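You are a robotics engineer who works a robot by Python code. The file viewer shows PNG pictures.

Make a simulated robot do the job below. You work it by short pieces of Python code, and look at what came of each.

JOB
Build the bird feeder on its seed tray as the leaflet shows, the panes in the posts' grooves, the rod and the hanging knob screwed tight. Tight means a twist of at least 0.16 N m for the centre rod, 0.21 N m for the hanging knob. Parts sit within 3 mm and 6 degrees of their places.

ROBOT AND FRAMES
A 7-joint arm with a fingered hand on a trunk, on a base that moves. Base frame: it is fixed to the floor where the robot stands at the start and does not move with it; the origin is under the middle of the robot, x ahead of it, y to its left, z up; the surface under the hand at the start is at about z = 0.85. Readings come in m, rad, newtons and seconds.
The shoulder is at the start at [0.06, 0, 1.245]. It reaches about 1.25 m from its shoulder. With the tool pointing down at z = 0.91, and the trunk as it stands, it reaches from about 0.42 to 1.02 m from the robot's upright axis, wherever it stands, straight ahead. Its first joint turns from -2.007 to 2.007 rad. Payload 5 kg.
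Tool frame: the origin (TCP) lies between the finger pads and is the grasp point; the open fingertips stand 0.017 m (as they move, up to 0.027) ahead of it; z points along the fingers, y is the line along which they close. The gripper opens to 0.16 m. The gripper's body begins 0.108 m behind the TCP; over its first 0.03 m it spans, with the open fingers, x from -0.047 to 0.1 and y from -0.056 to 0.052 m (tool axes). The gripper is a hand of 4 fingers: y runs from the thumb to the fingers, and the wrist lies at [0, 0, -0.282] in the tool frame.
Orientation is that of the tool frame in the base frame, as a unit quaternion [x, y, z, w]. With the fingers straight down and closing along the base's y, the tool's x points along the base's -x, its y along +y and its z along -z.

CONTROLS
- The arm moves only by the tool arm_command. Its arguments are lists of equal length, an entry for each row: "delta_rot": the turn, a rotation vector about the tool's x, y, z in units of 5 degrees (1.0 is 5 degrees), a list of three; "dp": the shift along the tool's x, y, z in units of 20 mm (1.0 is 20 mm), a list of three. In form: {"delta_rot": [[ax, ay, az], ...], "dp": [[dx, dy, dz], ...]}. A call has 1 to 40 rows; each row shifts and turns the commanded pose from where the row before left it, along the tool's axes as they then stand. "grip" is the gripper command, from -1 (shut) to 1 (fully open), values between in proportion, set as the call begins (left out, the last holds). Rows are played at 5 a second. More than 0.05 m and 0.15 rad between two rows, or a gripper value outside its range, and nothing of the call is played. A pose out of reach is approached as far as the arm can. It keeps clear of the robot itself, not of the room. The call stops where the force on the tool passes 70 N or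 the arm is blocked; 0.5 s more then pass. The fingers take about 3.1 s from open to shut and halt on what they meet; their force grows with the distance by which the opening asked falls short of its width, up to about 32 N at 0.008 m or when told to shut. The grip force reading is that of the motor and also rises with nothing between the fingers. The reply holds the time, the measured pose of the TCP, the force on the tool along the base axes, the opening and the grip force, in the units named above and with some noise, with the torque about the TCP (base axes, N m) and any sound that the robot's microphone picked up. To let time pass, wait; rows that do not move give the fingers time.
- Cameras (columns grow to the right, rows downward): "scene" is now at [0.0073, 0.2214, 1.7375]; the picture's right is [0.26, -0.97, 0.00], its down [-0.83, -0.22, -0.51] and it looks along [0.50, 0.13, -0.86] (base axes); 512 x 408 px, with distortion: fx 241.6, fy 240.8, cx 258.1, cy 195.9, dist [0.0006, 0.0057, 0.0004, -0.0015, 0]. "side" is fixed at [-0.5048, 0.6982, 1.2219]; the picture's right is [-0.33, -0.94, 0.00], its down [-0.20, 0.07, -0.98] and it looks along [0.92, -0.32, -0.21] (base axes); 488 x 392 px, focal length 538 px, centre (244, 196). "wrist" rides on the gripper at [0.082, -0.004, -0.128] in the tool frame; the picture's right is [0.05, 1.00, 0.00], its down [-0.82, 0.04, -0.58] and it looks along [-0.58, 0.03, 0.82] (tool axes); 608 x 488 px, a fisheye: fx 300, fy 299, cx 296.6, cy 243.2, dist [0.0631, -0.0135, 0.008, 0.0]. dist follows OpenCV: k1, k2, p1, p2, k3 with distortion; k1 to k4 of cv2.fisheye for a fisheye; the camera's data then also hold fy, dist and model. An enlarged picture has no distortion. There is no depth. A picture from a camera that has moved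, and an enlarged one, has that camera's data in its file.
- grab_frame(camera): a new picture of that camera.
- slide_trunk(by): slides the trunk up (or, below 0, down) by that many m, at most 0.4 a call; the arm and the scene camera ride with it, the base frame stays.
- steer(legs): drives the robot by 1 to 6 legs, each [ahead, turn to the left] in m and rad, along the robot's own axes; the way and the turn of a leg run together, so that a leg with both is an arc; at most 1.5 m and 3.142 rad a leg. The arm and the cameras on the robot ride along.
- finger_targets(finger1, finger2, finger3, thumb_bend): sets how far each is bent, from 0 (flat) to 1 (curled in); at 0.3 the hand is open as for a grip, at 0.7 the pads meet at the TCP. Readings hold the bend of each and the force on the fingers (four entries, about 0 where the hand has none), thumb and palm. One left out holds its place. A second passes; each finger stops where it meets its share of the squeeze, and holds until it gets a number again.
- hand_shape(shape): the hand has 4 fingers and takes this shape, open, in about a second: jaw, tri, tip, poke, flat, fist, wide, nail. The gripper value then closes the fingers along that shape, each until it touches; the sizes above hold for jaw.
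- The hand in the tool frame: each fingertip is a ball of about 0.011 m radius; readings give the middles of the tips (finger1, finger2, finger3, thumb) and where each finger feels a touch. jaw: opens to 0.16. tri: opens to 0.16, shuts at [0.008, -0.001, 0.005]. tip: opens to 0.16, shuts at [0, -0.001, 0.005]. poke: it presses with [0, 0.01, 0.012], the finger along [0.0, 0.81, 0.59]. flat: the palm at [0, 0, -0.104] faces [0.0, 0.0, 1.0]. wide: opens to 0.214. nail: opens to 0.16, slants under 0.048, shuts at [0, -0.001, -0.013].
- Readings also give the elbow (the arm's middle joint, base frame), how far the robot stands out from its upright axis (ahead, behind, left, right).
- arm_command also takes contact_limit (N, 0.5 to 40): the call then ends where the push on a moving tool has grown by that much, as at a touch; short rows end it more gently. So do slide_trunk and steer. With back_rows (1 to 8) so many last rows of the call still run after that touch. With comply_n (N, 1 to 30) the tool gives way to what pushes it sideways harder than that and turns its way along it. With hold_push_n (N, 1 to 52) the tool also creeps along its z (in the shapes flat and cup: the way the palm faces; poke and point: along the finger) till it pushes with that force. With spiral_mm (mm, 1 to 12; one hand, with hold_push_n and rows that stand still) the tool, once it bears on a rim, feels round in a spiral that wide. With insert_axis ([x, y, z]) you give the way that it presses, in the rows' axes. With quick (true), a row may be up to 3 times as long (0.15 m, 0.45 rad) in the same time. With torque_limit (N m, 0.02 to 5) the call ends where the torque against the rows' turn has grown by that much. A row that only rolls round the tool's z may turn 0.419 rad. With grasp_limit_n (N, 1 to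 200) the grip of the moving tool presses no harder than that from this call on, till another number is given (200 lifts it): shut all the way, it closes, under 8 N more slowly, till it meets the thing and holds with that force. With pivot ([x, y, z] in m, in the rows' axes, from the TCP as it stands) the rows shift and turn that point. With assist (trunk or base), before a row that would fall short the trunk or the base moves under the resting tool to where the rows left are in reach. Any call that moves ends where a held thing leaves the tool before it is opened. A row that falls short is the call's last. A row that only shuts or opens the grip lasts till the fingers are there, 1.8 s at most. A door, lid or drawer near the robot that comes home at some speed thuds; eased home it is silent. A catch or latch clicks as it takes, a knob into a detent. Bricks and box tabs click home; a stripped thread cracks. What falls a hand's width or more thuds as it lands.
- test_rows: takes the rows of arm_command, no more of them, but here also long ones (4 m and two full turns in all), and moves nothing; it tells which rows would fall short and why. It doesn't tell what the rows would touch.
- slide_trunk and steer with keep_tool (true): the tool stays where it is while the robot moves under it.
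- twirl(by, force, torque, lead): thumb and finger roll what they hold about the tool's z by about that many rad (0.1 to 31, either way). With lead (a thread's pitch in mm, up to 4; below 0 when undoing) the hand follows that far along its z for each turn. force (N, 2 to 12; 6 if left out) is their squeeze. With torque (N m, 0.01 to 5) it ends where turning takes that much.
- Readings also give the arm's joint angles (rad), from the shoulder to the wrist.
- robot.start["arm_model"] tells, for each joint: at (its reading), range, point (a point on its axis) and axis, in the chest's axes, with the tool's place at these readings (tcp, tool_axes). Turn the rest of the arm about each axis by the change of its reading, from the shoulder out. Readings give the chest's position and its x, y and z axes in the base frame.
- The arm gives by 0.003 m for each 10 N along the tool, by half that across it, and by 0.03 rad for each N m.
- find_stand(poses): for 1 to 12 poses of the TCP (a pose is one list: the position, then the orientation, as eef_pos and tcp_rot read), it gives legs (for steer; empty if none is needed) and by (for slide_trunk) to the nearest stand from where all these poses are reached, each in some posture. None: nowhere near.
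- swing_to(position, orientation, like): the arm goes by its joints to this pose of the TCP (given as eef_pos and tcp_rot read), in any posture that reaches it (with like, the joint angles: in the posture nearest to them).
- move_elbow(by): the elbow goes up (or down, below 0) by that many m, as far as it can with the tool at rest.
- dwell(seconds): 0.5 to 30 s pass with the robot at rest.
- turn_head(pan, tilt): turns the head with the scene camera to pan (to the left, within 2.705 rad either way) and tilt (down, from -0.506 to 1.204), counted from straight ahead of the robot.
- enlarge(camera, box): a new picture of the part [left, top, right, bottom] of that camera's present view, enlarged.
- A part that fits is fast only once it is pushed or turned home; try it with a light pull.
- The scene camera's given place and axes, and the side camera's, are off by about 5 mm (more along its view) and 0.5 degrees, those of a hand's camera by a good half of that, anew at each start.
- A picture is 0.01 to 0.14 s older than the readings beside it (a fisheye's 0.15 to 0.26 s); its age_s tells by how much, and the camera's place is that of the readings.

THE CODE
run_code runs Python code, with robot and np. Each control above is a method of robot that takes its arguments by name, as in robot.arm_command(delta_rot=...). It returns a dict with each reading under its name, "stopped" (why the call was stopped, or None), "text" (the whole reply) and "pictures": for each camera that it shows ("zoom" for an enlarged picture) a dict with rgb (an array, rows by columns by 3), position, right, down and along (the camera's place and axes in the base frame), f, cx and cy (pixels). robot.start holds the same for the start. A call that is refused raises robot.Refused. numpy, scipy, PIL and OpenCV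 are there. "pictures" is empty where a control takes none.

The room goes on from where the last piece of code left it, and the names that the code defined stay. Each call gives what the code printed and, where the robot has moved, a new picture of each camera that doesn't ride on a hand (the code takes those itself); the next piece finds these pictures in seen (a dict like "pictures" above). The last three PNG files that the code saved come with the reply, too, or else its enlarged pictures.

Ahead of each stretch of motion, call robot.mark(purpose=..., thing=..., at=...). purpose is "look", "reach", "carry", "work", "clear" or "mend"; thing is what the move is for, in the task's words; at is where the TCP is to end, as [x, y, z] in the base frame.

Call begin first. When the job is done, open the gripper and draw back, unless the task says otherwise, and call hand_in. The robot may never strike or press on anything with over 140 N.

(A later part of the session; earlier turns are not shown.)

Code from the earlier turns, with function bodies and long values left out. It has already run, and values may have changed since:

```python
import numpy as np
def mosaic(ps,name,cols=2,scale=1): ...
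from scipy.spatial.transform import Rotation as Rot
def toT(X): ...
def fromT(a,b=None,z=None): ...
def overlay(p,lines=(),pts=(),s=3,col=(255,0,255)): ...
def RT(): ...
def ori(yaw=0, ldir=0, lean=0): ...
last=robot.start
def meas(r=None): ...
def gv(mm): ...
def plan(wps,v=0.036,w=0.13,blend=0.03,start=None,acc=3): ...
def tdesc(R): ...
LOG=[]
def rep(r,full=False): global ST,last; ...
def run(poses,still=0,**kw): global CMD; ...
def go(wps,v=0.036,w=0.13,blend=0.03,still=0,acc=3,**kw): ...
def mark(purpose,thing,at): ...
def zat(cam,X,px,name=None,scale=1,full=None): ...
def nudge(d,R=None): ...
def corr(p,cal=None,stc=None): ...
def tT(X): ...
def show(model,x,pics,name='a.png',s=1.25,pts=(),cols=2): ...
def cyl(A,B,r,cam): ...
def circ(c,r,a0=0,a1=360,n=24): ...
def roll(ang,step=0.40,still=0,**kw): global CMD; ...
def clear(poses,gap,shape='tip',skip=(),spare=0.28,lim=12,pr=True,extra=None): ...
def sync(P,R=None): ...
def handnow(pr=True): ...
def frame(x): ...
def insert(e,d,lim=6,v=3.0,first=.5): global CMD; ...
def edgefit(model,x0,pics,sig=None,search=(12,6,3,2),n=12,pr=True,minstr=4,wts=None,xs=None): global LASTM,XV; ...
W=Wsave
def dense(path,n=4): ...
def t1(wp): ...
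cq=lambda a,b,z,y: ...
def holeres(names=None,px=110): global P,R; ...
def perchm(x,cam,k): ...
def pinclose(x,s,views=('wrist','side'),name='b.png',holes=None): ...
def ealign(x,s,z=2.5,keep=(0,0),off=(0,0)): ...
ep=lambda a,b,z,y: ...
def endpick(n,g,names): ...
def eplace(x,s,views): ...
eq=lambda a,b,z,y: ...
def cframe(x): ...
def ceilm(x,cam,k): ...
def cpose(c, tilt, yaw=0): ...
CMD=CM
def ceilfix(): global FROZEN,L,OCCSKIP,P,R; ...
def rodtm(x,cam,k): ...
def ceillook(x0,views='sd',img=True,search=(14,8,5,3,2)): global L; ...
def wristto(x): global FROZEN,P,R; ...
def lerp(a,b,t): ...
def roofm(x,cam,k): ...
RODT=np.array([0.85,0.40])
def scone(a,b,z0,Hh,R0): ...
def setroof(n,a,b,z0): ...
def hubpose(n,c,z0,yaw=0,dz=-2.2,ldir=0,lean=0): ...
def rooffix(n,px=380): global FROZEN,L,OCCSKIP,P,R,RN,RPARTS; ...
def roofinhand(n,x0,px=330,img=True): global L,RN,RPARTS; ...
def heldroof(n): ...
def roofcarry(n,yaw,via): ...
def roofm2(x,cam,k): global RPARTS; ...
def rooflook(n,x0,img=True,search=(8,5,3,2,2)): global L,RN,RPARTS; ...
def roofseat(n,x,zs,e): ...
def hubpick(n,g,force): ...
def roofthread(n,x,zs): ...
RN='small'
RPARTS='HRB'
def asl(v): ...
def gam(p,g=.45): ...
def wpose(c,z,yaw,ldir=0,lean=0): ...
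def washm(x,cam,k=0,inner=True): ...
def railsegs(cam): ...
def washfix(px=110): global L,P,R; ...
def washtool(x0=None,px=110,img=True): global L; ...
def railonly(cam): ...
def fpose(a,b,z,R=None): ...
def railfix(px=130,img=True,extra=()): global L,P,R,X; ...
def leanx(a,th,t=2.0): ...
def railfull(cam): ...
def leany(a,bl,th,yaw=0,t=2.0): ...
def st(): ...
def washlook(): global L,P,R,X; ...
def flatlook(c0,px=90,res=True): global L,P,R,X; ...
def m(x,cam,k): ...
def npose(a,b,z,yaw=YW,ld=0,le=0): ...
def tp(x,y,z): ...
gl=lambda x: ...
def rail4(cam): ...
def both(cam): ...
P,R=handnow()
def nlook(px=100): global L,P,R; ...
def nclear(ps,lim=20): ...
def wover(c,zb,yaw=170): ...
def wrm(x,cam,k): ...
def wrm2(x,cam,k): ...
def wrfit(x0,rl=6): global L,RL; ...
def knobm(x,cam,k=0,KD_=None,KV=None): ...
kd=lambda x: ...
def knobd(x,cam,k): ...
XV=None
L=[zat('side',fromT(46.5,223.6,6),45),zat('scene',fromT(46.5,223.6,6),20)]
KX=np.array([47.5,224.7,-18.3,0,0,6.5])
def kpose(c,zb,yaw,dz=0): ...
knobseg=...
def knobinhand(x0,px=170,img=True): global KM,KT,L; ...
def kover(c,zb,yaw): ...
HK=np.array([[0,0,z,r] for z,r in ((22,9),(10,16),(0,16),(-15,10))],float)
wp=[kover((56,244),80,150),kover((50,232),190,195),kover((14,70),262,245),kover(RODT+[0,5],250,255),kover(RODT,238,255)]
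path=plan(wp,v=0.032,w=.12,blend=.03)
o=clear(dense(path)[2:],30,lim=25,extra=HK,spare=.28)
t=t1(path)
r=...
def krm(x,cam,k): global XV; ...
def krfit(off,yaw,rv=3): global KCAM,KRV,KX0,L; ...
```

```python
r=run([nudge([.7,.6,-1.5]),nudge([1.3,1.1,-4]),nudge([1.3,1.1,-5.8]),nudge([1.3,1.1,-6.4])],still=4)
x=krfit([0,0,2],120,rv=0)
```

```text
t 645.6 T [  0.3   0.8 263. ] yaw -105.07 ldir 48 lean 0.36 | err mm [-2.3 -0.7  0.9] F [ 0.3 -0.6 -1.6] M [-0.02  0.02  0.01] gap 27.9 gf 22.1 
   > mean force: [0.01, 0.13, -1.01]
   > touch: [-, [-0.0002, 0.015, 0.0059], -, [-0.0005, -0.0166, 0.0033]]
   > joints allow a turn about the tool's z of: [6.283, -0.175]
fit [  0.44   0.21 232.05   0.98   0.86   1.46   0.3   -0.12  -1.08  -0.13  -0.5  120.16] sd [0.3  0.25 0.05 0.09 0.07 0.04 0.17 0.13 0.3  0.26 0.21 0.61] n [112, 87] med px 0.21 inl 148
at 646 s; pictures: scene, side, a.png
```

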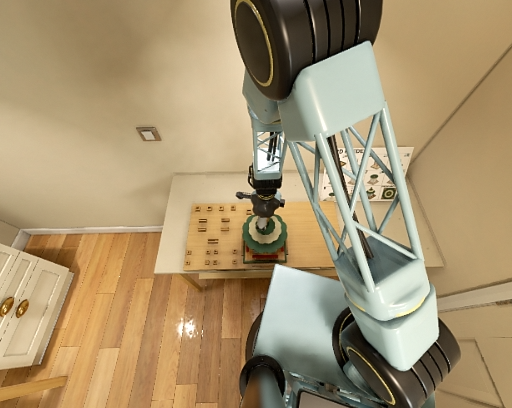

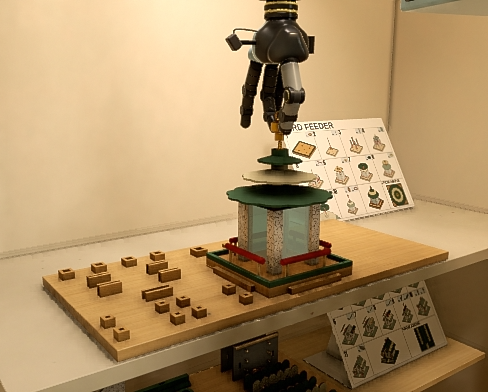

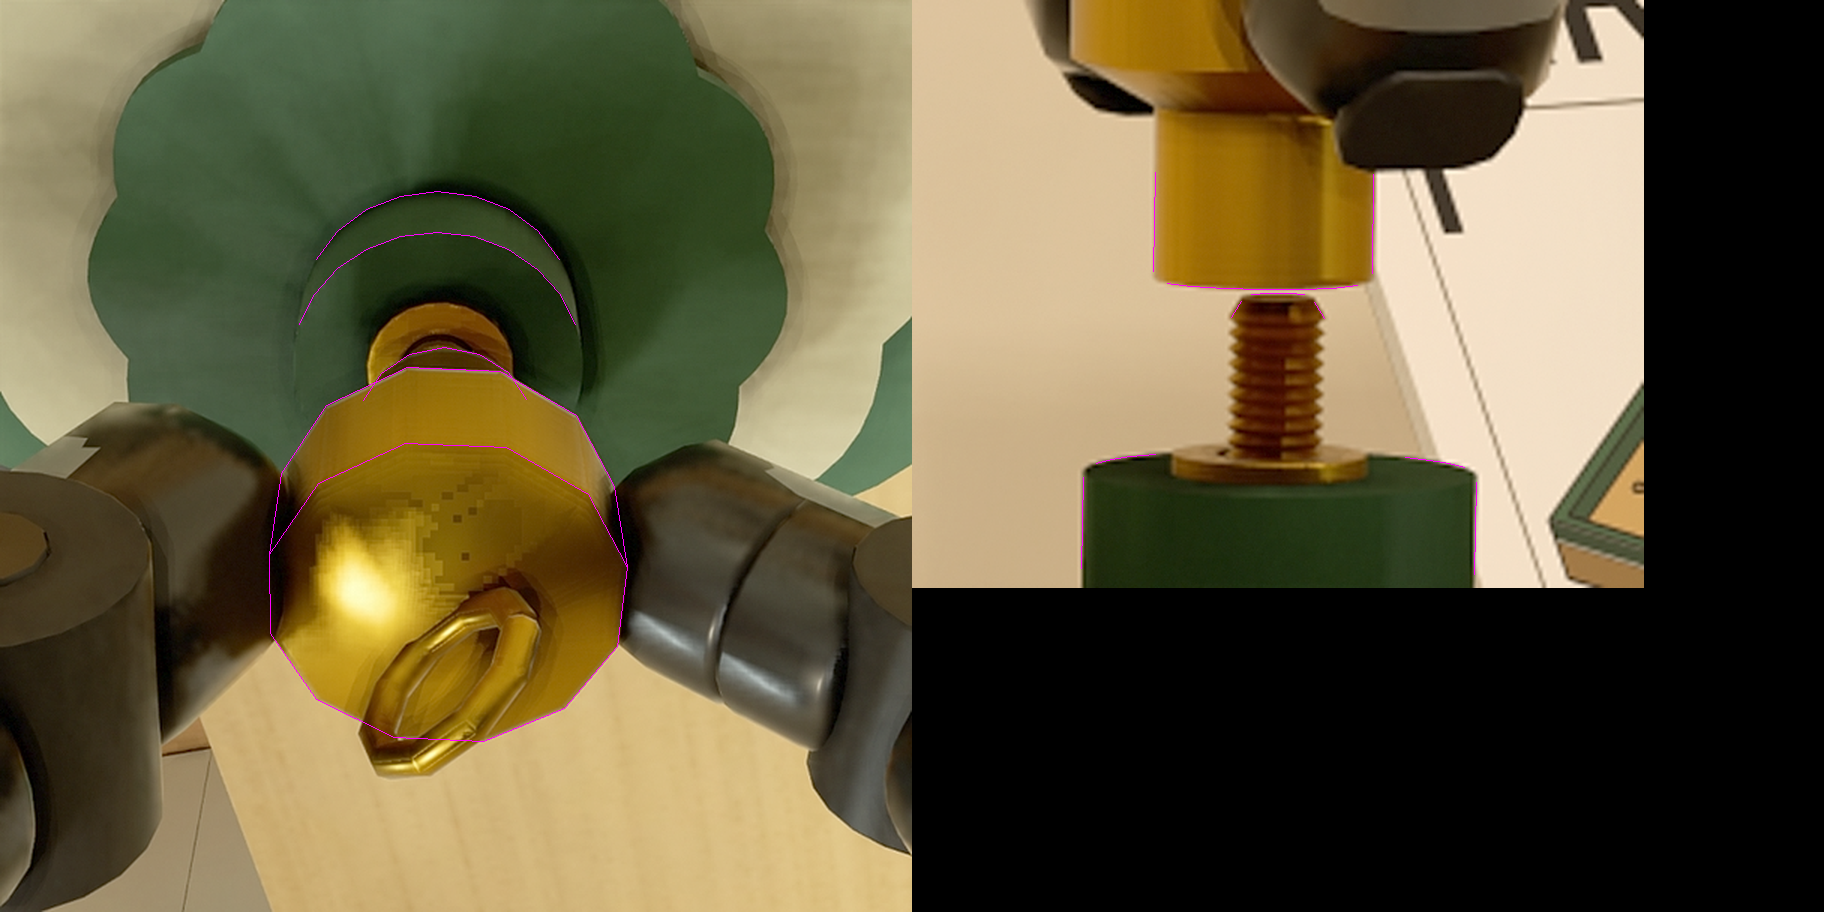

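```python
mark('carry','hanging knob',nudge([-.7,-.5,-4])[0])
r=insert(np.array([.7,.5]),7,lim=3,v=1.5,first=.6)
r=run([],still=2)
x=krfit([0,0,-2],120,rv=0)
```

```text
t 647.4 T [  0.2   0.2 255.7] yaw -105.07 ldir 48 lean 0.36 | err mm [-1.8 -0.8  0.6] F [ 0.2  0.6 -0.9] M [-0.01  0.01 -0.02] gap 27.9 gf 21.8 
   > touch: [-, [0.0004, 0.0153, 0.0061], -, [-0.0005, -0.0157, 0.0025]]
   > joints allow a turn about the tool's z of: [6.283, -0.175]
   went down 7.3
t 647.9 T [  0.3   0.2 255.8] yaw -105.07 ldir 48 lean 0.36 | err mm [-1.7 -0.9  0.7] F [ 0.1 -0.2 -0.8] M [ 0.03 -0.02  0.  ] gap 27.9 gf 22.2 
   > mean force: [0.44, 0.17, -0.86]
   > touch: [-, [-0.0001, 0.0149, 0.0059], -, [0.0001, -0.0154, 0.0027]]
   > joints allow a turn about the tool's z of: [6.283, -0.175]
fit [  0.45   0.22 232.05  -0.07   0.13  -5.86   0.19   0.11  -1.19  -0.46  -0.48 120.24] sd [0.3  0.25 0.05 0.11 0.1  0.05 0.21 0.18 0.3  0.26 0.23 0.74] n [113, 66] med px 0.27 inl 144
at 648 s; pictures: scene, side, a.png
```

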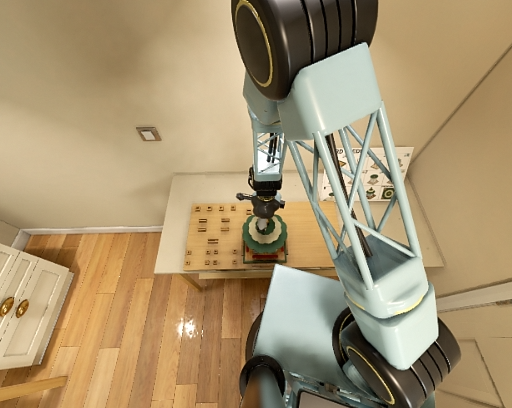

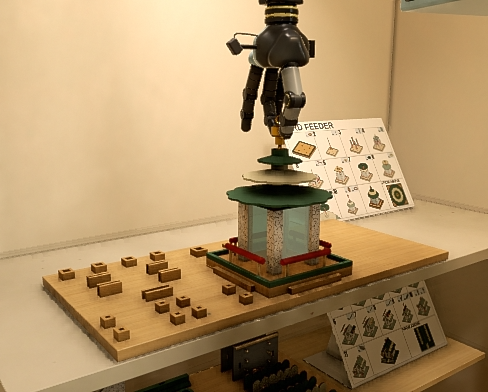

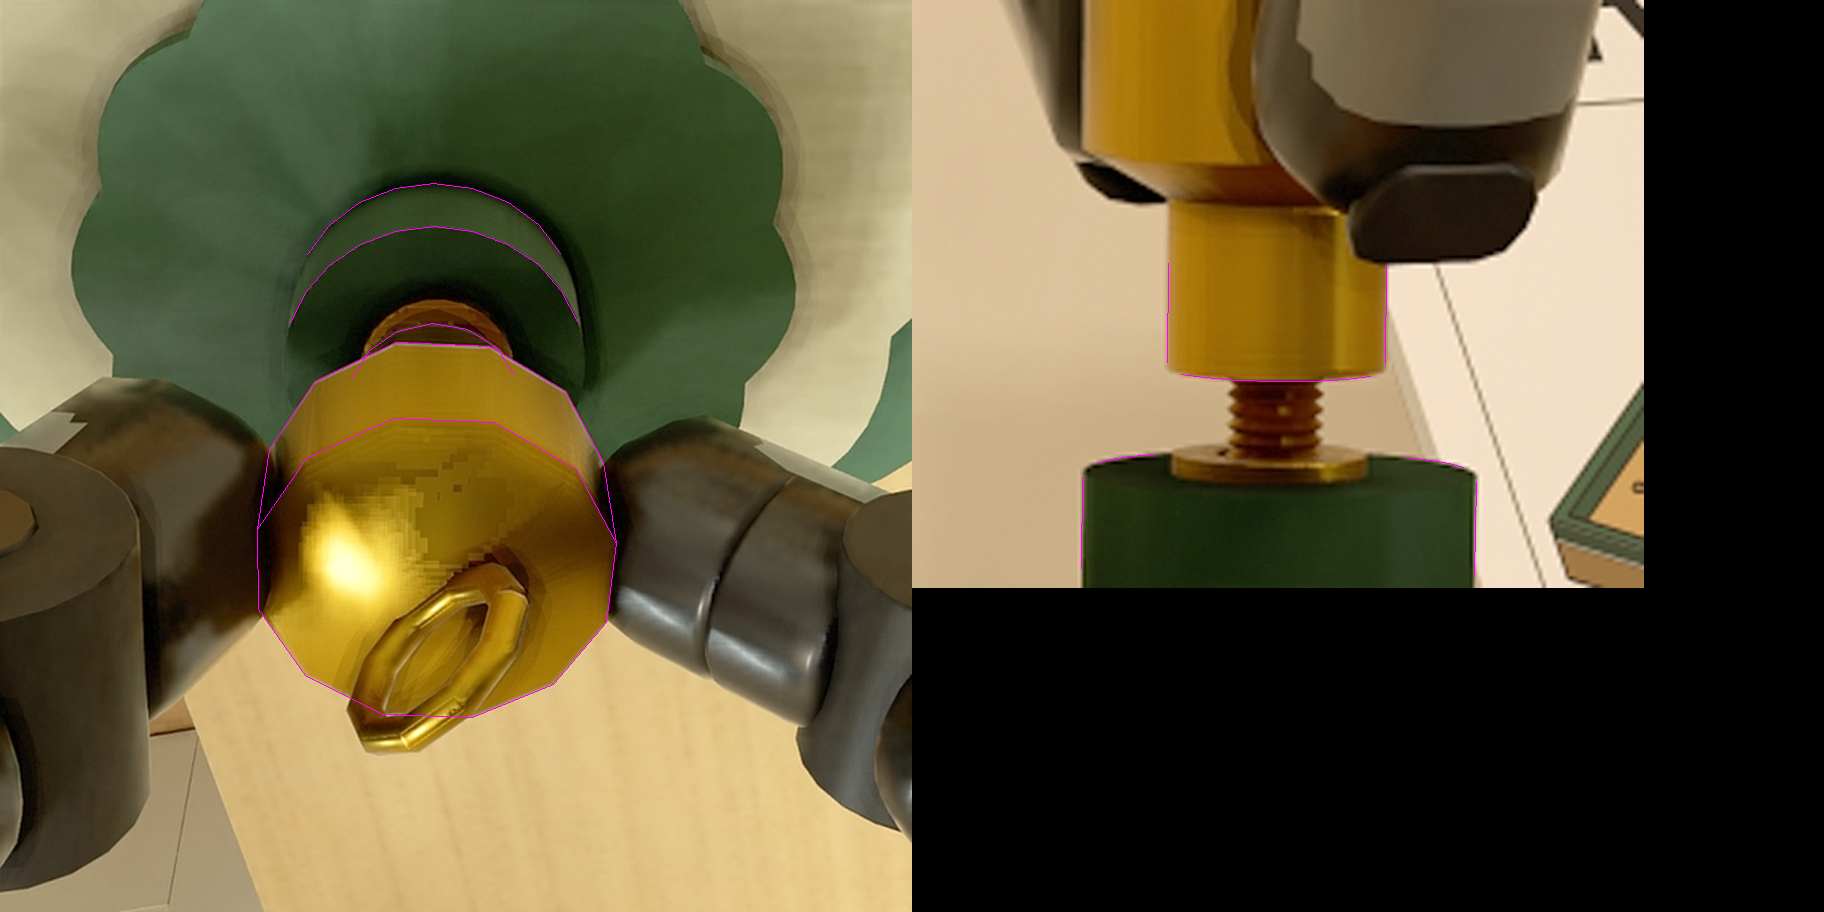

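```python
b0=tuple(CMD); z0=meas()[0][2]
r=run([nudge([0,0,-z]) for z in np.arange(.7,7.1,.7)],contact_limit=3)
r=run([],still=2)
def kz():
    global L
    L=[zat('side',fromT(1,0,226),30)]
    def m(x,cam,k):
        w=np.array([.45,.22,0])+np.array([.635*x[0],.773*x[0],x[1]]); v=cam-w; a0=np.degrees(np.arctan2(v[1],v[0])); up=np.array([0,0,1.]); h=np.array([.3+.635*x[2],-.2+.773*x[2],x[3]])
        return cyl(w+up*.5,w+up*7,8.85,cam)*3+circ(w,8.85,a0-60,a0+60,8)+cyl(h-8*up,h-.5*up,16,cam)*2+circ(h,16,a0+110,a0+135,3)+circ(h,16,a0+225,a0+250,3)
    best=None
    for z in np.arange(219.2,227,1.3):
        x=edgefit(m,[0,z,0,217.65],L,sig=[3,5,3,1],search=(12,6,3,2),n=4,pr=False)
        if best is None or LASTM[1]>best[0]: best=(LASTM[1],x)
    x=best[1]; print('  knob side %.2f foot z %.2f | hub side %.2f top %.2f | gap over washer %.2f'%(*x,x[1]-x[3]-1.6)); show(m,x,[gam(L[0],.7)],s=1.6,cols=1); return x
x=kz()
```

```text
t 649.2 T [  0.1   0.  253. ] yaw -105.07 ldir 48 lean 0.36 | err mm [0. 0. 0.] F [-0.5 -1.6 -2.1] M [ 0.03 -0.06  0.  ] gap 27.8 gf 22.0 STOP: stopped in row 4: the force on the tool changed by as much as was asked; the commanded pose now lies on the row's line, as far along as the tool got
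   > touch: [-, [0.0007, 0.015, 0.0062], -, [-0.0002, -0.0162, 0.0024]]
   > joints allow a turn about the tool's z of: [6.283, -0.175]
   > stopped in row 4: the force on the tool changed by as much as was asked; the commanded pose now lies on the row's line, as far along as the tool got
t 649.7 T [  0.2  -0.  253. ] yaw -105.07 ldir 48 lean 0.36 | err mm [ 0.1 -0.   0. ] F [-0.4 -1.1 -2.4] M [-0.01 -0.07 -0.01] gap 27.8 gf 22.3 
   > mean force: [-0.34, -1.45, -2.77]
   > touch: [-, [-0.0001, 0.0145, 0.0061], -, [-0.0007, -0.0167, 0.0031]]
   > joints allow a turn about the tool's z of: [6.283, -0.175]
  knob side 0.22 foot z 224.02 | hub side 0.03 top 217.65 | gap over washer 4.77
at 650 s; pictures: scene, side, a.png
```

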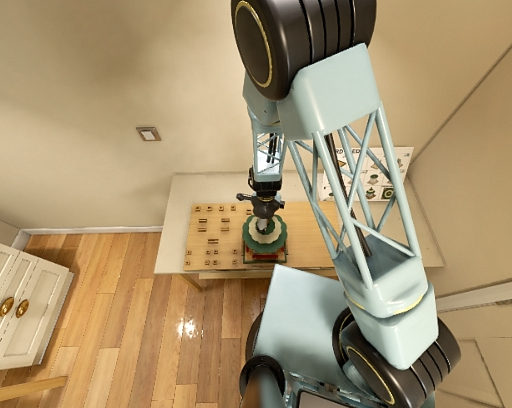

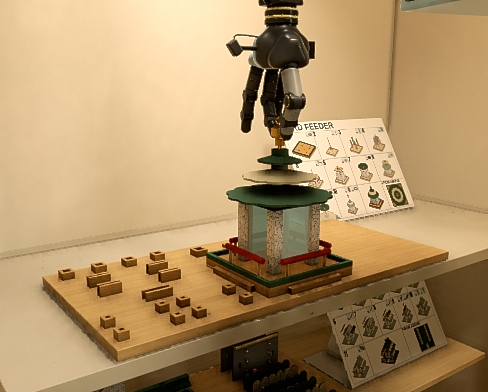

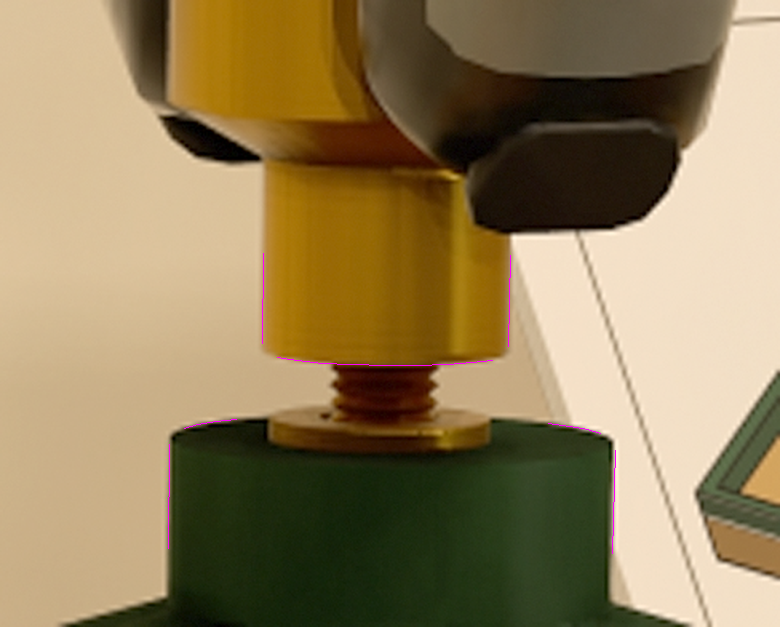

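```python
def screw(ang,dz,step=0.40,piv=(0,-.0006,0),still=1,pre=(0,0,0),**kw):
    # clockwise (ang>0) roll about the knob's axis, sinking by dz mm
    n=1
    while True:
        w=np.array([min(1,(i+1)/2,(n-i)/2) for i in range(n)])
        if w.sum()*step>=abs(ang): break
        n+=1
    s=np.cumsum(w)/w.sum(); p0,R0=CMD[0].copy(),CMD[1].copy(); piv=np.array(piv); c=p0+R0@piv; ps=[]
    for i,t in enumerate(s):
        R1=R0@Rot.from_rotvec([0,0,ang*t]).as_matrix()
        ps.append((c-R1@piv+R0[:,2]*dz*t/1000+RT()@np.array(pre)/1000*min(1,(i+1)/2),R1))
    try: return run(ps,still=still,**kw)
    except robot.Refused as e:
        print('refused:',str(e)[:160]); return run(ps,still=still,quick=True,**kw)
mark('work','hanging knob',fromT(0,0,249))
r=screw(2*np.pi,1.25,pre=(0,-.2,-1.0),still=3,torque_limit=0.16); print(r['joint angles'],r['finger forces'])
x=kz()
```

```text
t 654.3 T [  0.6  -0.4 252. ] yaw -105.07 ldir -151 lean 0.11 | err mm [ 0.5 -0.2  1.2] F [-1.9 -0.1  0.7] M [ 0.01 -0.    0.  ] gap 27.8 gf 21.8 
   > mean force: [-0.24, -1.44, 0.14]
   > touch: [-, [0.0004, 0.0153, 0.0057], -, [-0.0004, -0.0166, 0.0026]]
   > joints allow a turn about the tool's z of: [0.349, -6.283]
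[-1.564, 1.025, -0.958, 2.297, -1.656, -0.778, 2.594] [0.0, 20.2, 0.1, 0.1, 21.0, 0.0]
  knob side 0.22 foot z 222.77 | hub side 0.06 top 217.65 | gap over washer 3.53
at 654 s; pictures: scene, side, a.png
```

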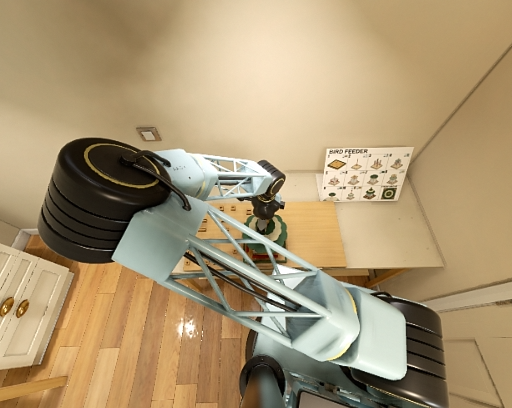

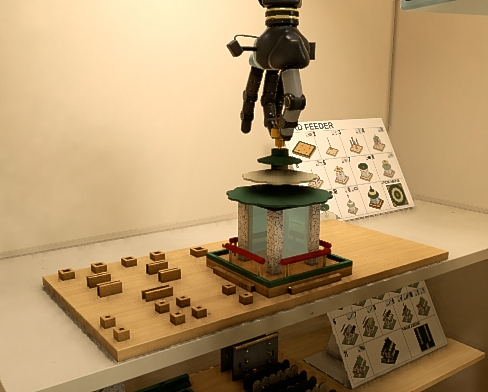

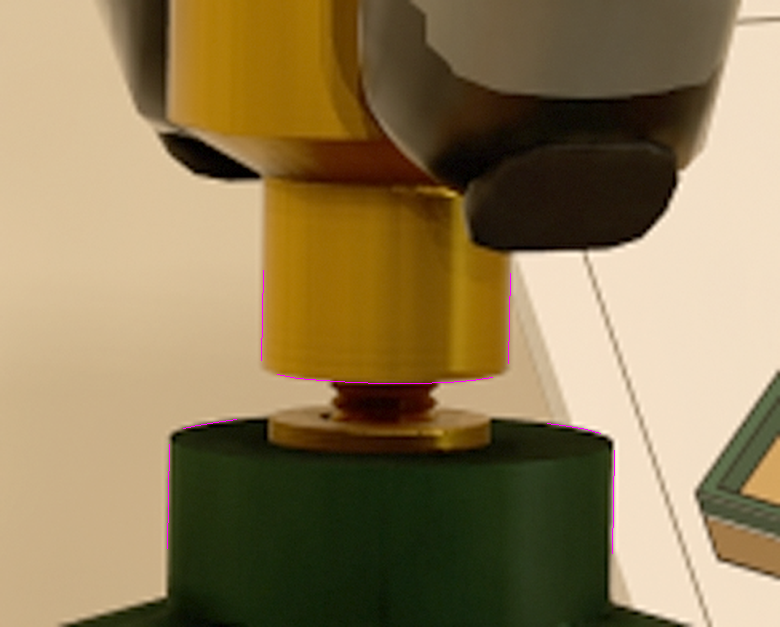

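```python
def regrip(back=2*np.pi,force=22):
    r=run([],still=1,grip=gv(41))
    if r['finger_gap']<0.036: r=run([],still=1)
    r=roll(-back,step=.415)
    r=run([],still=4,grip=-1,grasp_limit_n=force); print('   ',r['finger forces'])
    return r
r=regrip()
if r['gripper_force']>12 and not r['stopped']:
    r=screw(2*np.pi,1.25,pre=(0,0,-.2),still=3,torque_limit=0.16); print(r['joint angles'],r['finger forces'])
x=kz()
```

```text
t 655.8 T [ -0.9  -0.1 250.1] yaw -105.07 ldir -180 lean 0.00 | err mm [-1.   0.1 -0.7] F [ 0.1  0.7 -0.4] M [0.   0.   0.02] gap 43.6 gf 0.1 
   > mean force: [-0.16, -0.56, 0.97]
   > joints allow a turn about the tool's z of: [0.349, -6.283]
t 660.3 T [ -0.6  -0.1 250.7] yaw -105.07 ldir -151 lean 0.11 | err mm [-0.7  0.1 -0.1] F [-0.8  0.1 -1.1] M [ 0.04  0.02 -0.01] gap 43.6 gf 0.1 
   > joints allow a turn about the tool's z of: [6.283, -0.175]
   j [-0.834, 0.682, -0.103, 2.297, -2.751, -0.175, -2.8]
t 662.6 T [ -0.5   0.9 252.2] yaw -105.39 ldir -151 lean 0.11 | err mm [-0.6  1.1  1.4] F [-0.4 -0.8  0.6] M [-0.02 -0.02  0.  ] gap 25.9 gf 22.3 
   > mean force: [-0.36, 0.1, 0.15]
   > touch: [-, [0.0001, 0.0152, 0.0058], -, [0.0, -0.016, 0.0037]]
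   > joints allow a turn about the tool's z of: [6.283, -0.175]
    [0.0, 19.1, 0.1, 0.0, 19.6, 0.1]
t 667.2 T [ -0.3  -0.7 251. ] yaw -105.07 ldir 74 lean 0.16 | err mm [-0.4 -0.5  1.7] F [-0.6  2.1  0.8] M [ 0.05 -0.02  0.06] gap 25.9 gf 22.2 
   > mean force: [-0.47, 1.42, 0.89]
   > touch: [-, [0.0006, 0.0144, 0.0051], -, [0.0005, -0.0156, 0.0039]]
   > joints allow a turn about the tool's z of: [0.349, -6.283]
[-1.552, 1.012, -0.942, 2.295, -1.669, -0.761, 2.601] [0.0, 20.4, 0.0, 0.0, 21.1, 0.1]
  knob side -0.02 foot z 221.53 | hub side 0.05 top 217.64 | gap over washer 2.29
at 667 s; pictures: scene, side, a.png
```

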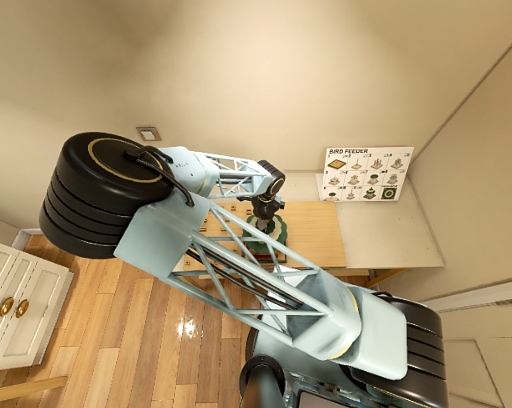

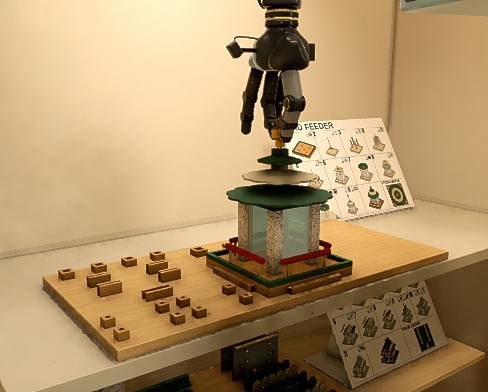

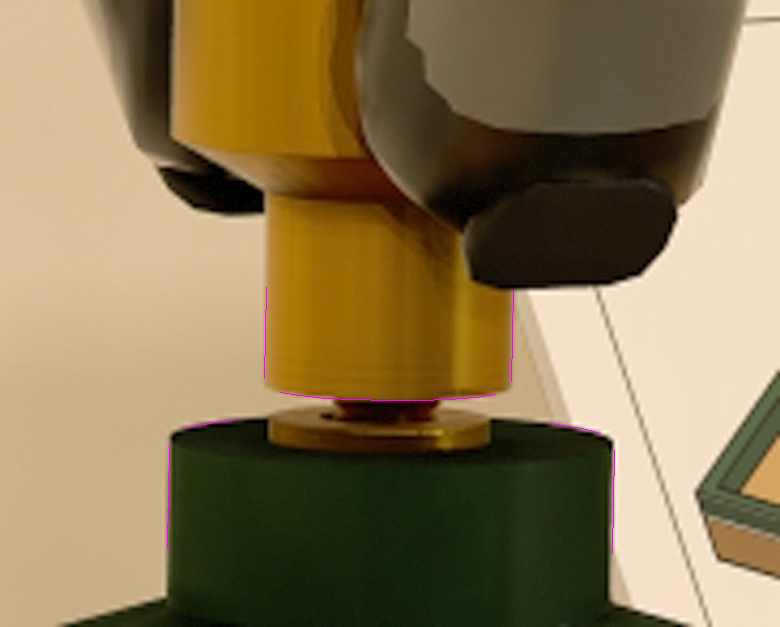

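```python
r=regrip()
if r['gripper_force']>12 and not r['stopped']:
    r=screw(2*np.pi,1.25,pre=(0,0,-.1),still=3,torque_limit=0.15); print(r['joint angles'],r['finger forces'])
x=kz()
```

```text
t 668.7 T [ -0.2  -1.  250.9] yaw -105.07 ldir 74 lean 0.16 | err mm [-0.3 -0.7  1.6] F [ 0.8  0.6 -0.3] M [-0.01  0.01  0.  ] gap 41.9 gf 0.0 
   > mean force: [-0.44, 1.05, 0.49]
   > joints allow a turn about the tool's z of: [0.349, -6.283]
t 673.2 T [  0.1  -1.1 250.6] yaw -105.07 ldir 119 lean 0.11 | err mm [-0.  -0.9  1.3] F [-0.3 -0.9  0.6] M [-0.    0.02  0.02] gap 41.6 gf 0.1 
   > joints allow a turn about the tool's z of: [6.283, -0.175]
   j [-0.815, 0.688, -0.082, 2.295, -2.838, -0.166, -2.716]
t 675.7 T [ -0.1  -0.9 249. ] yaw -105.39 ldir 146 lean 0.26 | err mm [-0.2 -0.7 -0.3] F [-1.5 -1.1 -0.1] M [-0.03 -0.04  0.03] gap 27.7 gf 22.3 
   > mean force: [-0.33, -0.34, 0.07]
   > touch: [-, [0.0007, 0.0139, 0.0054], -, [0.0005, -0.017, 0.0028]]
   > joints allow a turn about the tool's z of: [6.283, -0.175]
    [0.1, 18.8, 0.0, 0.0, 19.4, 0.0]
t 680.2 T [  0.7   0.6 247.8] yaw -105.39 ldir 146 lean 0.26 | err mm [ 0.6  0.8 -0.2] F [-2.  -2.6  0.6] M [-0.05 -0.02  0.01] gap 26.8 gf 21.8 
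   > mean force: [-0.55, -2.05, 0.12]
   > touch: [-, [0.0, 0.0148, 0.0062], -, [0.0, -0.0162, 0.0034]]
   > joints allow a turn about the tool's z of: [0.349, -6.283]
[-1.543, 1.007, -0.93, 2.295, -1.667, -0.747, 2.602] [0.0, 19.6, 0.0, 0.1, 20.2, 0.0]
  knob side 0.31 foot z 220.28 | hub side 0.13 top 217.65 | gap over washer 1.03
at 680 s; pictures: scene, side, a.png
```

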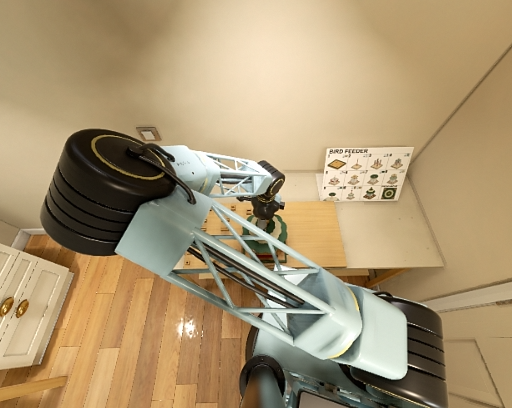

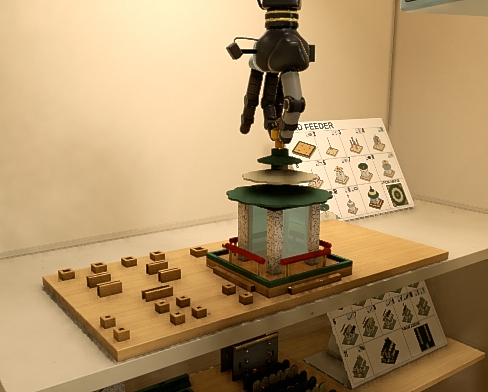

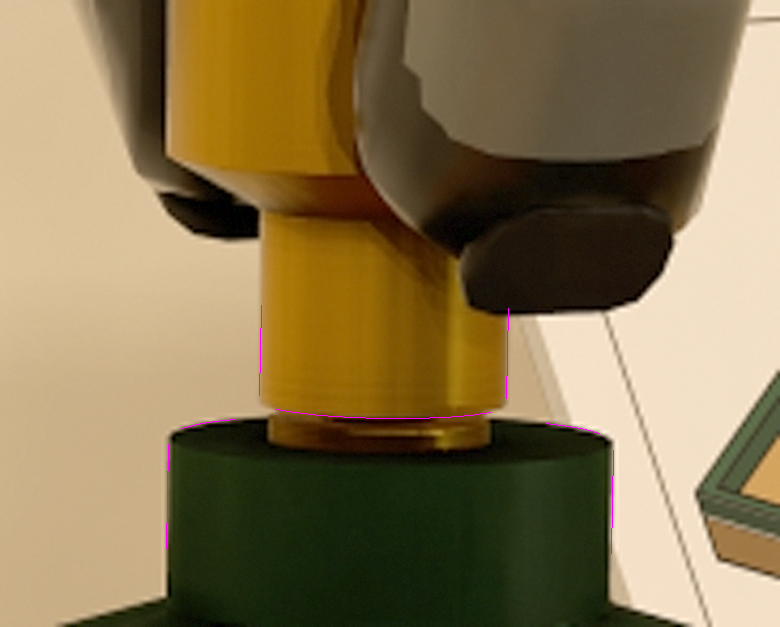

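```python
def mz(n=12):
    v=[]
    for i in range(n):
        q=robot.grab_frame(camera='side'); v.append(q['moment'][2])
    return np.array(v)
r=regrip(force=26)
if r['gripper_force']>12 and not r['stopped']:
    r=screw(3.0,.6,pre=(0,0,-.1),still=0,torque_limit=0.14)
    if not r['stopped']: r=screw(3.25,.6,step=.14,still=2,torque_limit=0.13)
    print(r['joint angles'],r['finger forces'])
x=kz()
try:
    v=mz(); print(v.round(3),v.mean())
except Exception as e: print(e)
```

```text
t 681.7 T [ -0.   -0.2 249.5] yaw -105.39 ldir 164 lean 0.16 | err mm [-0.1  0.1  1.5] F [-0.3  0.6  0.1] M [-0.02 -0.02 -0.03] gap 41.5 gf 0.0 
   > mean force: [-0.2, -0.94, -0.45]
   > joints allow a turn about the tool's z of: [0.349, -6.283]
t 686.1 T [  0.1   0.1 249.2] yaw -105.23 ldir -151 lean 0.11 | err mm [0.  0.3 1.2] F [ 0.3  0.2 -0.1] M [-0.03 -0.02 -0.02] gap 41.4 gf 0.1 
   > joints allow a turn about the tool's z of: [6.283, -0.175]
   j [-0.826, 0.691, -0.091, 2.292, -2.791, -0.171, -2.756]
t 688.1 T [  0.2   1.7 249.1] yaw -105.23 ldir 119 lean 0.11 | err mm [0.1 1.9 1.1] F [-0.4  0.  -0.2] M [ 0.03 -0.02 -0.01] gap 26.9 gf 26.0 
   > mean force: [-0.16, -0.22, 0.04]
   > touch: [-, [-0.0003, 0.016, 0.0064], -, [0.0001, -0.0159, 0.0041]]
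   > joints allow a turn about the tool's z of: [6.283, -0.175]
    [0.1, 22.8, 0.0, 0.0, 23.1, 0.1]
t 690.4 T [ -1.8   0.8 249. ] yaw 82.23 ldir -31 lean 0.26 | err mm [-0.7  0.8  1.7] F [ 1.1 -4.4 -0.3] M [-0.05 -0.02  0.01] gap 26.8 gf 26.3 
   > touch: [-, [0.0005, 0.0159, 0.0059], -, [-0.0006, -0.0158, 0.0039]]
   > joints allow a turn about the tool's z of: [3.665, -3.316]
t 696.0 T [ -0.2  -0.  246.6] yaw -103.53 ldir -60 lean 0.11 | err mm [-0.3  0.2 -0. ] F [-1.2  0.6 -0.1] M [-0.03 -0.03  0.03] gap 26.8 gf 26.0 
   > mean force: [-1.48, -0.15, 0.0]
   > touch: [-, [0.0004, 0.0157, 0.0054], -, [-0.0005, -0.016, 0.0042]]
   > joints allow a turn about the tool's z of: [0.349, -6.283]
[-1.531, 0.997, -0.916, 2.293, -1.672, -0.735, 2.571] [0.1, 23.6, 0.0, 0.2, 24.9, 0.0]
  knob side 0.29 foot z 219.17 | hub side 0.15 top 217.56 | gap over washer 0.01
'moment'
at 696 s; pictures: scene, side, a.png
```

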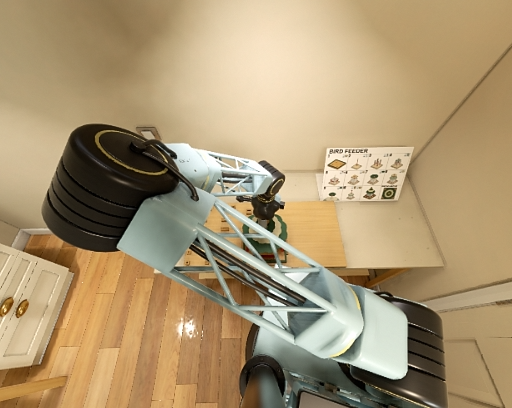

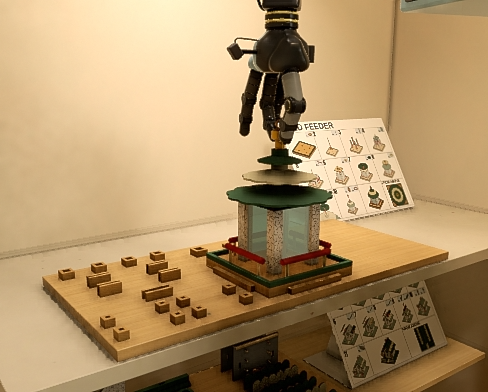

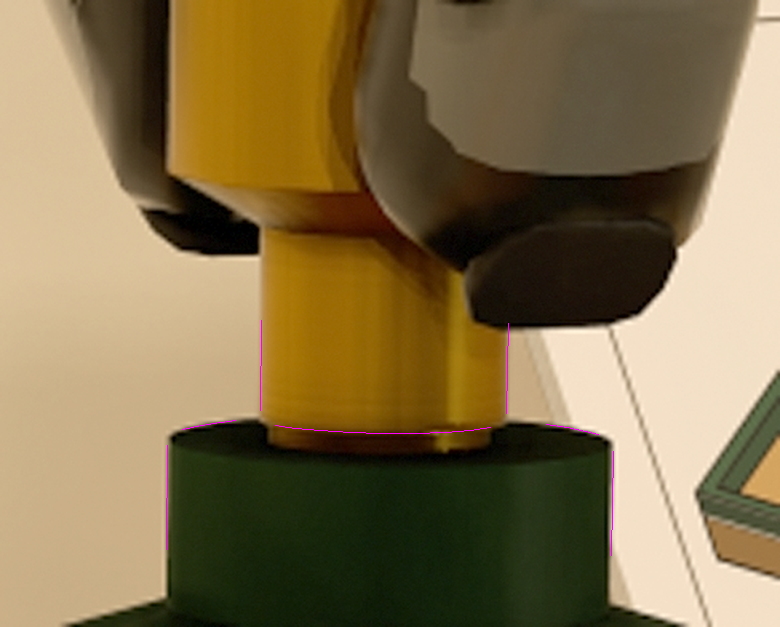

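```python
for l in LOG:
    if 95<l['t']<124: print('%.1f'%l['t'],tdesc(Rot.from_quat(l['tcp_rot']).as_matrix()),'Mz %.2f'%l['moment'][2],'gf %.0f'%l['gripper_force'],(l['stopped'] or '')[:40])
r=regrip(back=np.pi,force=28)
if r['gripper_force']>15 and not r['stopped']:
    r=screw(3.1,.55,step=.09,still=2,torque_limit=0.2)
    print(r['joint angles'],r['finger forces'])
x=kz()
```

```text
98.8 yaw 138.76 ldir 170 lean 0.36 Mz -0.01 gf 33 
101.1 yaw 138.88 ldir 170 lean 0.36 Mz 0.00 gf 0 
104.9 yaw 88.43 ldir -144 lean 0.34 Mz 0.00 gf 0 
107.2 yaw 88.27 ldir -163 lean 0.36 Mz -0.03 gf 32 
107.5 yaw 88.27 ldir -163 lean 0.36 Mz -0.02 gf 32 
111.7 yaw 138.76 ldir 170 lean 0.36 Mz 0.03 gf 32 
114.2 yaw 138.76 ldir -175 lean 0.41 Mz 0.01 gf 0 
118.0 yaw 88.75 ldir -170 lean 0.26 Mz 0.02 gf 0 
119.5 yaw 88.27 ldir -180 lean 0.00 Mz -0.01 gf 33 
120.2 yaw 88.27 ldir -180 lean 0.00 Mz 0.00 gf 32 
t 697.5 T [ -0.2   0.8 246.7] yaw -103.45 ldir 30 lean 0.11 | err mm [-0.3  1.   0.1] F [-0.1  0.3 -0.5] M [-0.04 -0.02  0.03] gap 42.4 gf 0.1 
   > mean force: [-0.61, 0.24, -0.69]
   > joints allow a turn about the tool's z of: [0.349, -6.283]
t 700.7 T [ -0.4   1.2 246.7] yaw 76.55 ldir -105 lean 0.16 | err mm [-0.5  1.4  0.1] F [ 0.3 -0.1 -0.2] M [0.01 0.01 0.  ] gap 42.4 gf 0.2 
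   > joints allow a turn about the tool's z of: [3.491, -3.316]
   j [-1.199, 0.771, -0.518, 2.295, -1.934, -0.382, -0.422]
t 703.2 T [ -0.7  -1.  246.9] yaw 76.55 ldir -60 lean 0.23 | err mm [-0.8 -0.8  0.3] F [-1.4  0.2  0.1] M [-0.02  0.08  0.02] gap 28.0 gf 28.2 
   > mean force: [-0.76, 0.02, -0.07]
   > touch: [-, [0.0002, 0.0157, 0.0065], -, [0.0008, -0.0156, 0.0032]]
   > joints allow a turn about the tool's z of: [3.491, -3.316]
    [0.0, 25.6, 0.0, 0.0, 24.6, 0.0]
t 709.4 T [  0.5  -0.2 248.1] yaw -34.25 ldir -52 lean 0.26 | err mm [0. 0. 0.] F [-2.3 -2.2  0.7] M [-0.02  0.01  0.11] gap 26.5 gf 27.9 STOP: stopped in row 23: the torque grew by the amount asked; the commanded pose is now the measured one
   > touch: [-, [-0.0011, 0.0148, 0.0063], -, [0.0001, -0.0153, 0.0034]]
   > joints allow a turn about the tool's z of: [1.571, -5.236]
   > stopped in row 23: the torque grew by the amount asked; the commanded pose is now the measured one
[-1.422, 0.901, -0.784, 2.29, -1.752, -0.602, 1.396] [0.0, 25.4, 0.0, 0.0, 28.3, 0.0]
  knob side 0.47 foot z 219.06 | hub side 0.19 top 217.42 | gap over washer 0.04
at 709 s; pictures: scene, side, a.png
```

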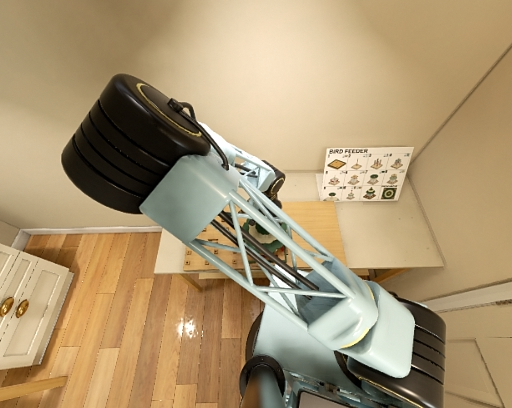

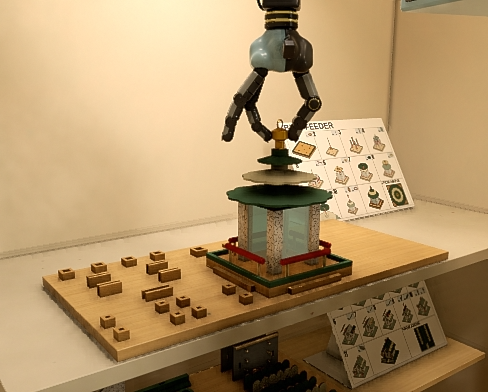

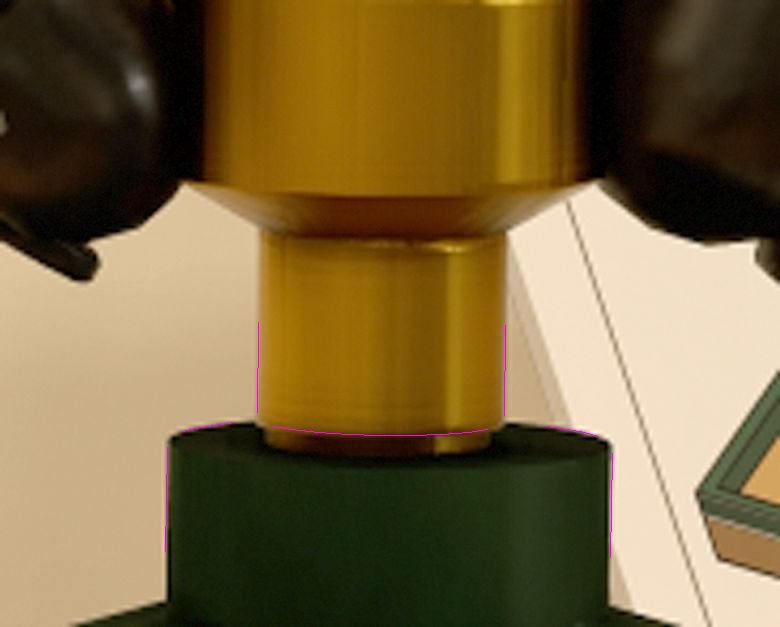

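```python
def mzs(n=3):
    v=[last['moment'][2]]
    for i in range(n):
        q=robot.dwell(seconds=0.5); v.append(q['moment'][2])
    print('   Mz',np.round(v,3),'mean %.3f'%np.mean(v)); return np.mean(v)
def tstep(a,lim=0.2):
    n=int(np.ceil(a/0.04)); r=robot.arm_command(delta_rot=[[0,0,float(np.degrees(a/n)/5)]]*n+[[0,0,0]],dp=[[0,0,0]]*(n+1),torque_limit=lim)
    CMD[1]=CMD[1]@Rot.from_rotvec([0,0,a]).as_matrix(); return rep(r)
r=tstep(.12); m=mzs(2)
```

```text
t 710.7 T [  0.5  -0.4 248.1] yaw -41.01 ldir -29 lean 0.34 | err mm [ 0.  -0.2  0. ] F [-2.2 -0.4  0.8] M [0.02 0.   0.21] gap 26.5 gf 28.1 
   > touch: [-, [-0.0002, 0.0148, 0.006], -, [0.0008, -0.0158, 0.004]]
   > joints allow a turn about the tool's z of: [1.396, -5.411]
   Mz [0.21 0.25 0.22] mean 0.227
at 712 s; pictures: scene, side
```

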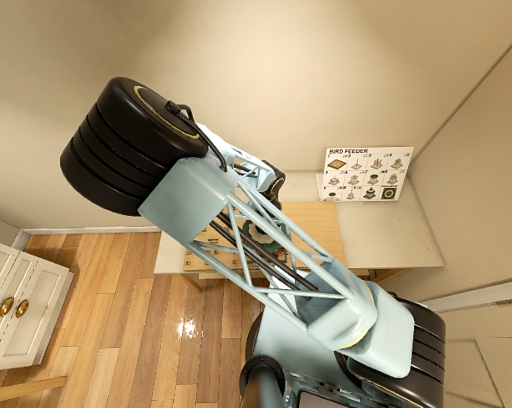

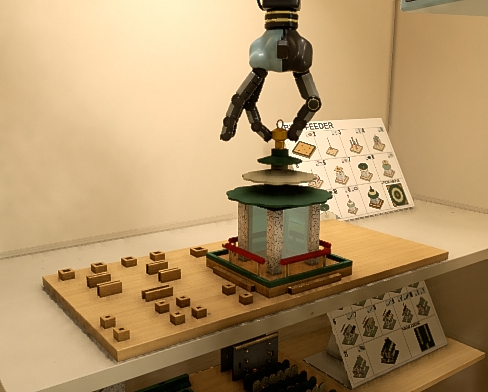

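```python
r=tstep(.12); m=mzs(3)
```

```text
t 712.6 T [  0.5  -0.5 248.1] yaw -47.63 ldir -32 lean 0.23 | err mm [ 0.  -0.3  0. ] F [-1.9 -1.  -0.3] M [0.03 0.05 0.26] gap 26.5 gf 28.0 
   > touch: [-, [-0.0002, 0.0149, 0.0062], -, [0.0006, -0.0159, 0.0039]]
   > joints allow a turn about the tool's z of: [1.396, -5.585]
   Mz [0.26 0.27 0.27 0.24] mean 0.260
at 714 s; pictures: scene, side
```

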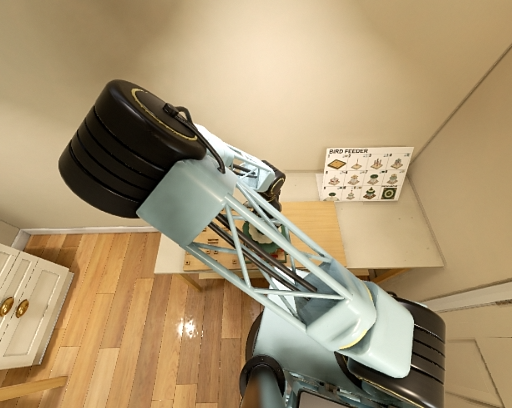

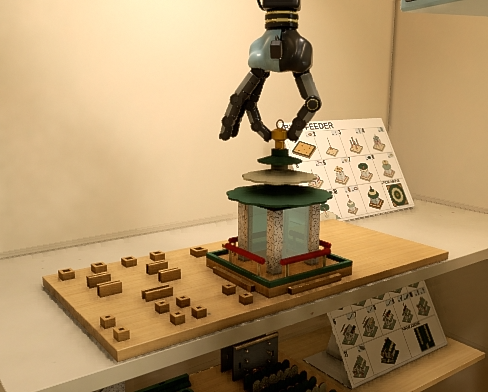

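```python
r=tstep(.2,lim=0.12); m=mzs(3); print(r['finger forces'])
xk=knobinhand([.5,.2,219.05,0,0,6.5+(Rot.from_matrix(RT().T@meas()[1]@ori(141.5).T@RT()).as_rotvec()[2]*57.3)],px=230)
```

```text
t 715.5 T [  0.4  -0.7 248.1] yaw -59.09 ldir -83 lean 0.32 | err mm [-0.  -0.5  0. ] F [-2.6 -2.2  0.1] M [ 0.07 -0.01  0.28] gap 26.5 gf 27.9 
   > touch: [-, [0.0003, 0.015, 0.0055], -, [0.0008, -0.016, 0.004]]
   > joints allow a turn about the tool's z of: [1.222, -5.76]
   Mz [0.28 0.28 0.26 0.26] mean 0.270
[0.0, 25.6, 0.0, 0.0, 28.4, 0.0]
fit [ -0.07  -0.03 219.11   0.21  -0.16 169.17] sd [0.22 0.27 0.33 0.38 0.4  0.99] n [54] med px 0.19 inl 44
  stem foot in tool [ 0.95 -0.55 28.69] head mid [ 0.98 -0.47  3.39] axis in tool (deg) [0.05 0.19]
at 717 s; pictures: scene, side, a.png
```

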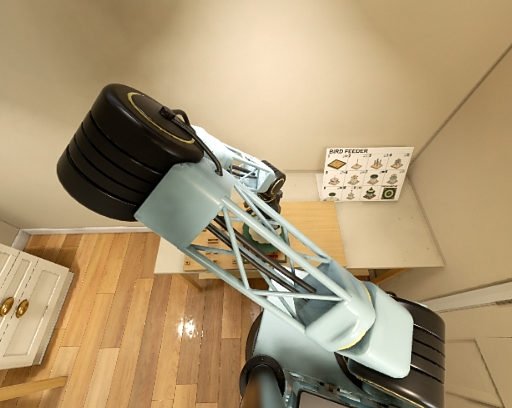

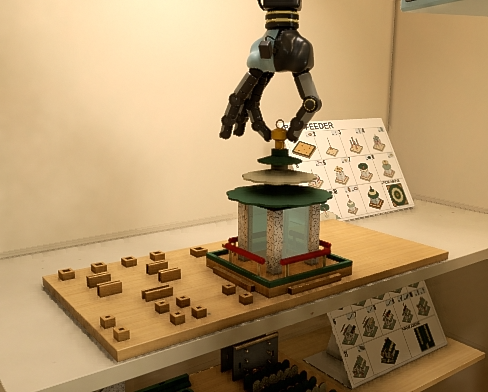

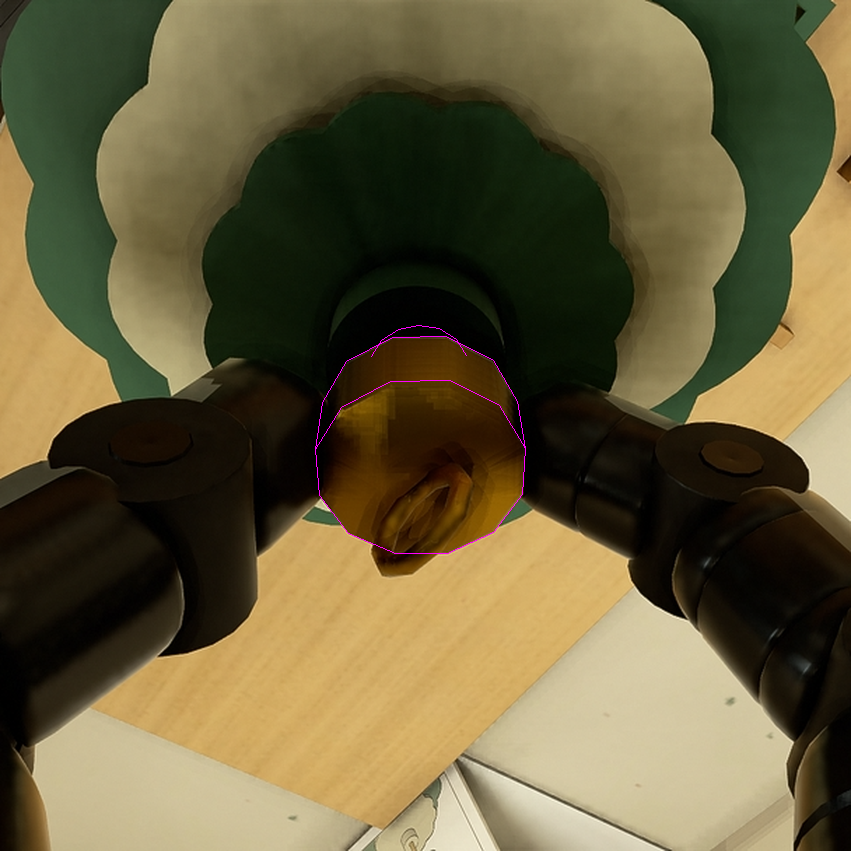

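```python
def roofyaws(pics=None,img=True):
    global RN,RPARTS,L
    out={}; ims=[]
    Lw=[zat('wrist',fromT(0,0,180),330)] if pics is None else pics
    for n,z0 in (('small',191.3),('mid',161.5),('big',127.6)):
        RN=n; RPARTS='R'; best=None
        for yw in np.arange(-15,15,3.):
            x=edgefit(roofm,[.4,.1,z0,0,0,yw],Lw,sig=[1.5,1.5,.5,.1,.1,10],search=(6,4,3,2),n=2,pr=False)
            if best is None or LASTM[1]>best[0]: best=(LASTM[1],x)
        out[n]=best[1]; print(n,best[0],best[1].round(2))
    if img:
        for k,p in enumerate(Lw):
            S=[]
            for n in out:
                RN=n; S+=[tT(np.array(s)) for s in roofm(out[n],toT(corr(p)['position']),k)]
            ims.append(overlay(gam(p,.6),S,s=1.7))
        mosaic(ims,'a.png',cols=min(2,len(ims)))
    return out
ry=roofyaws()
```

```text
small 43 [ -0.54  -0.22 191.31  -0.     0.01  -1.75]
mid 71 [  0.43  -0.28 161.81  -0.01   0.    -1.02]
big 73 [ -0.11   0.09 128.09  -0.01  -0.01  -0.12]
at 717 s; pictures: a.png
```

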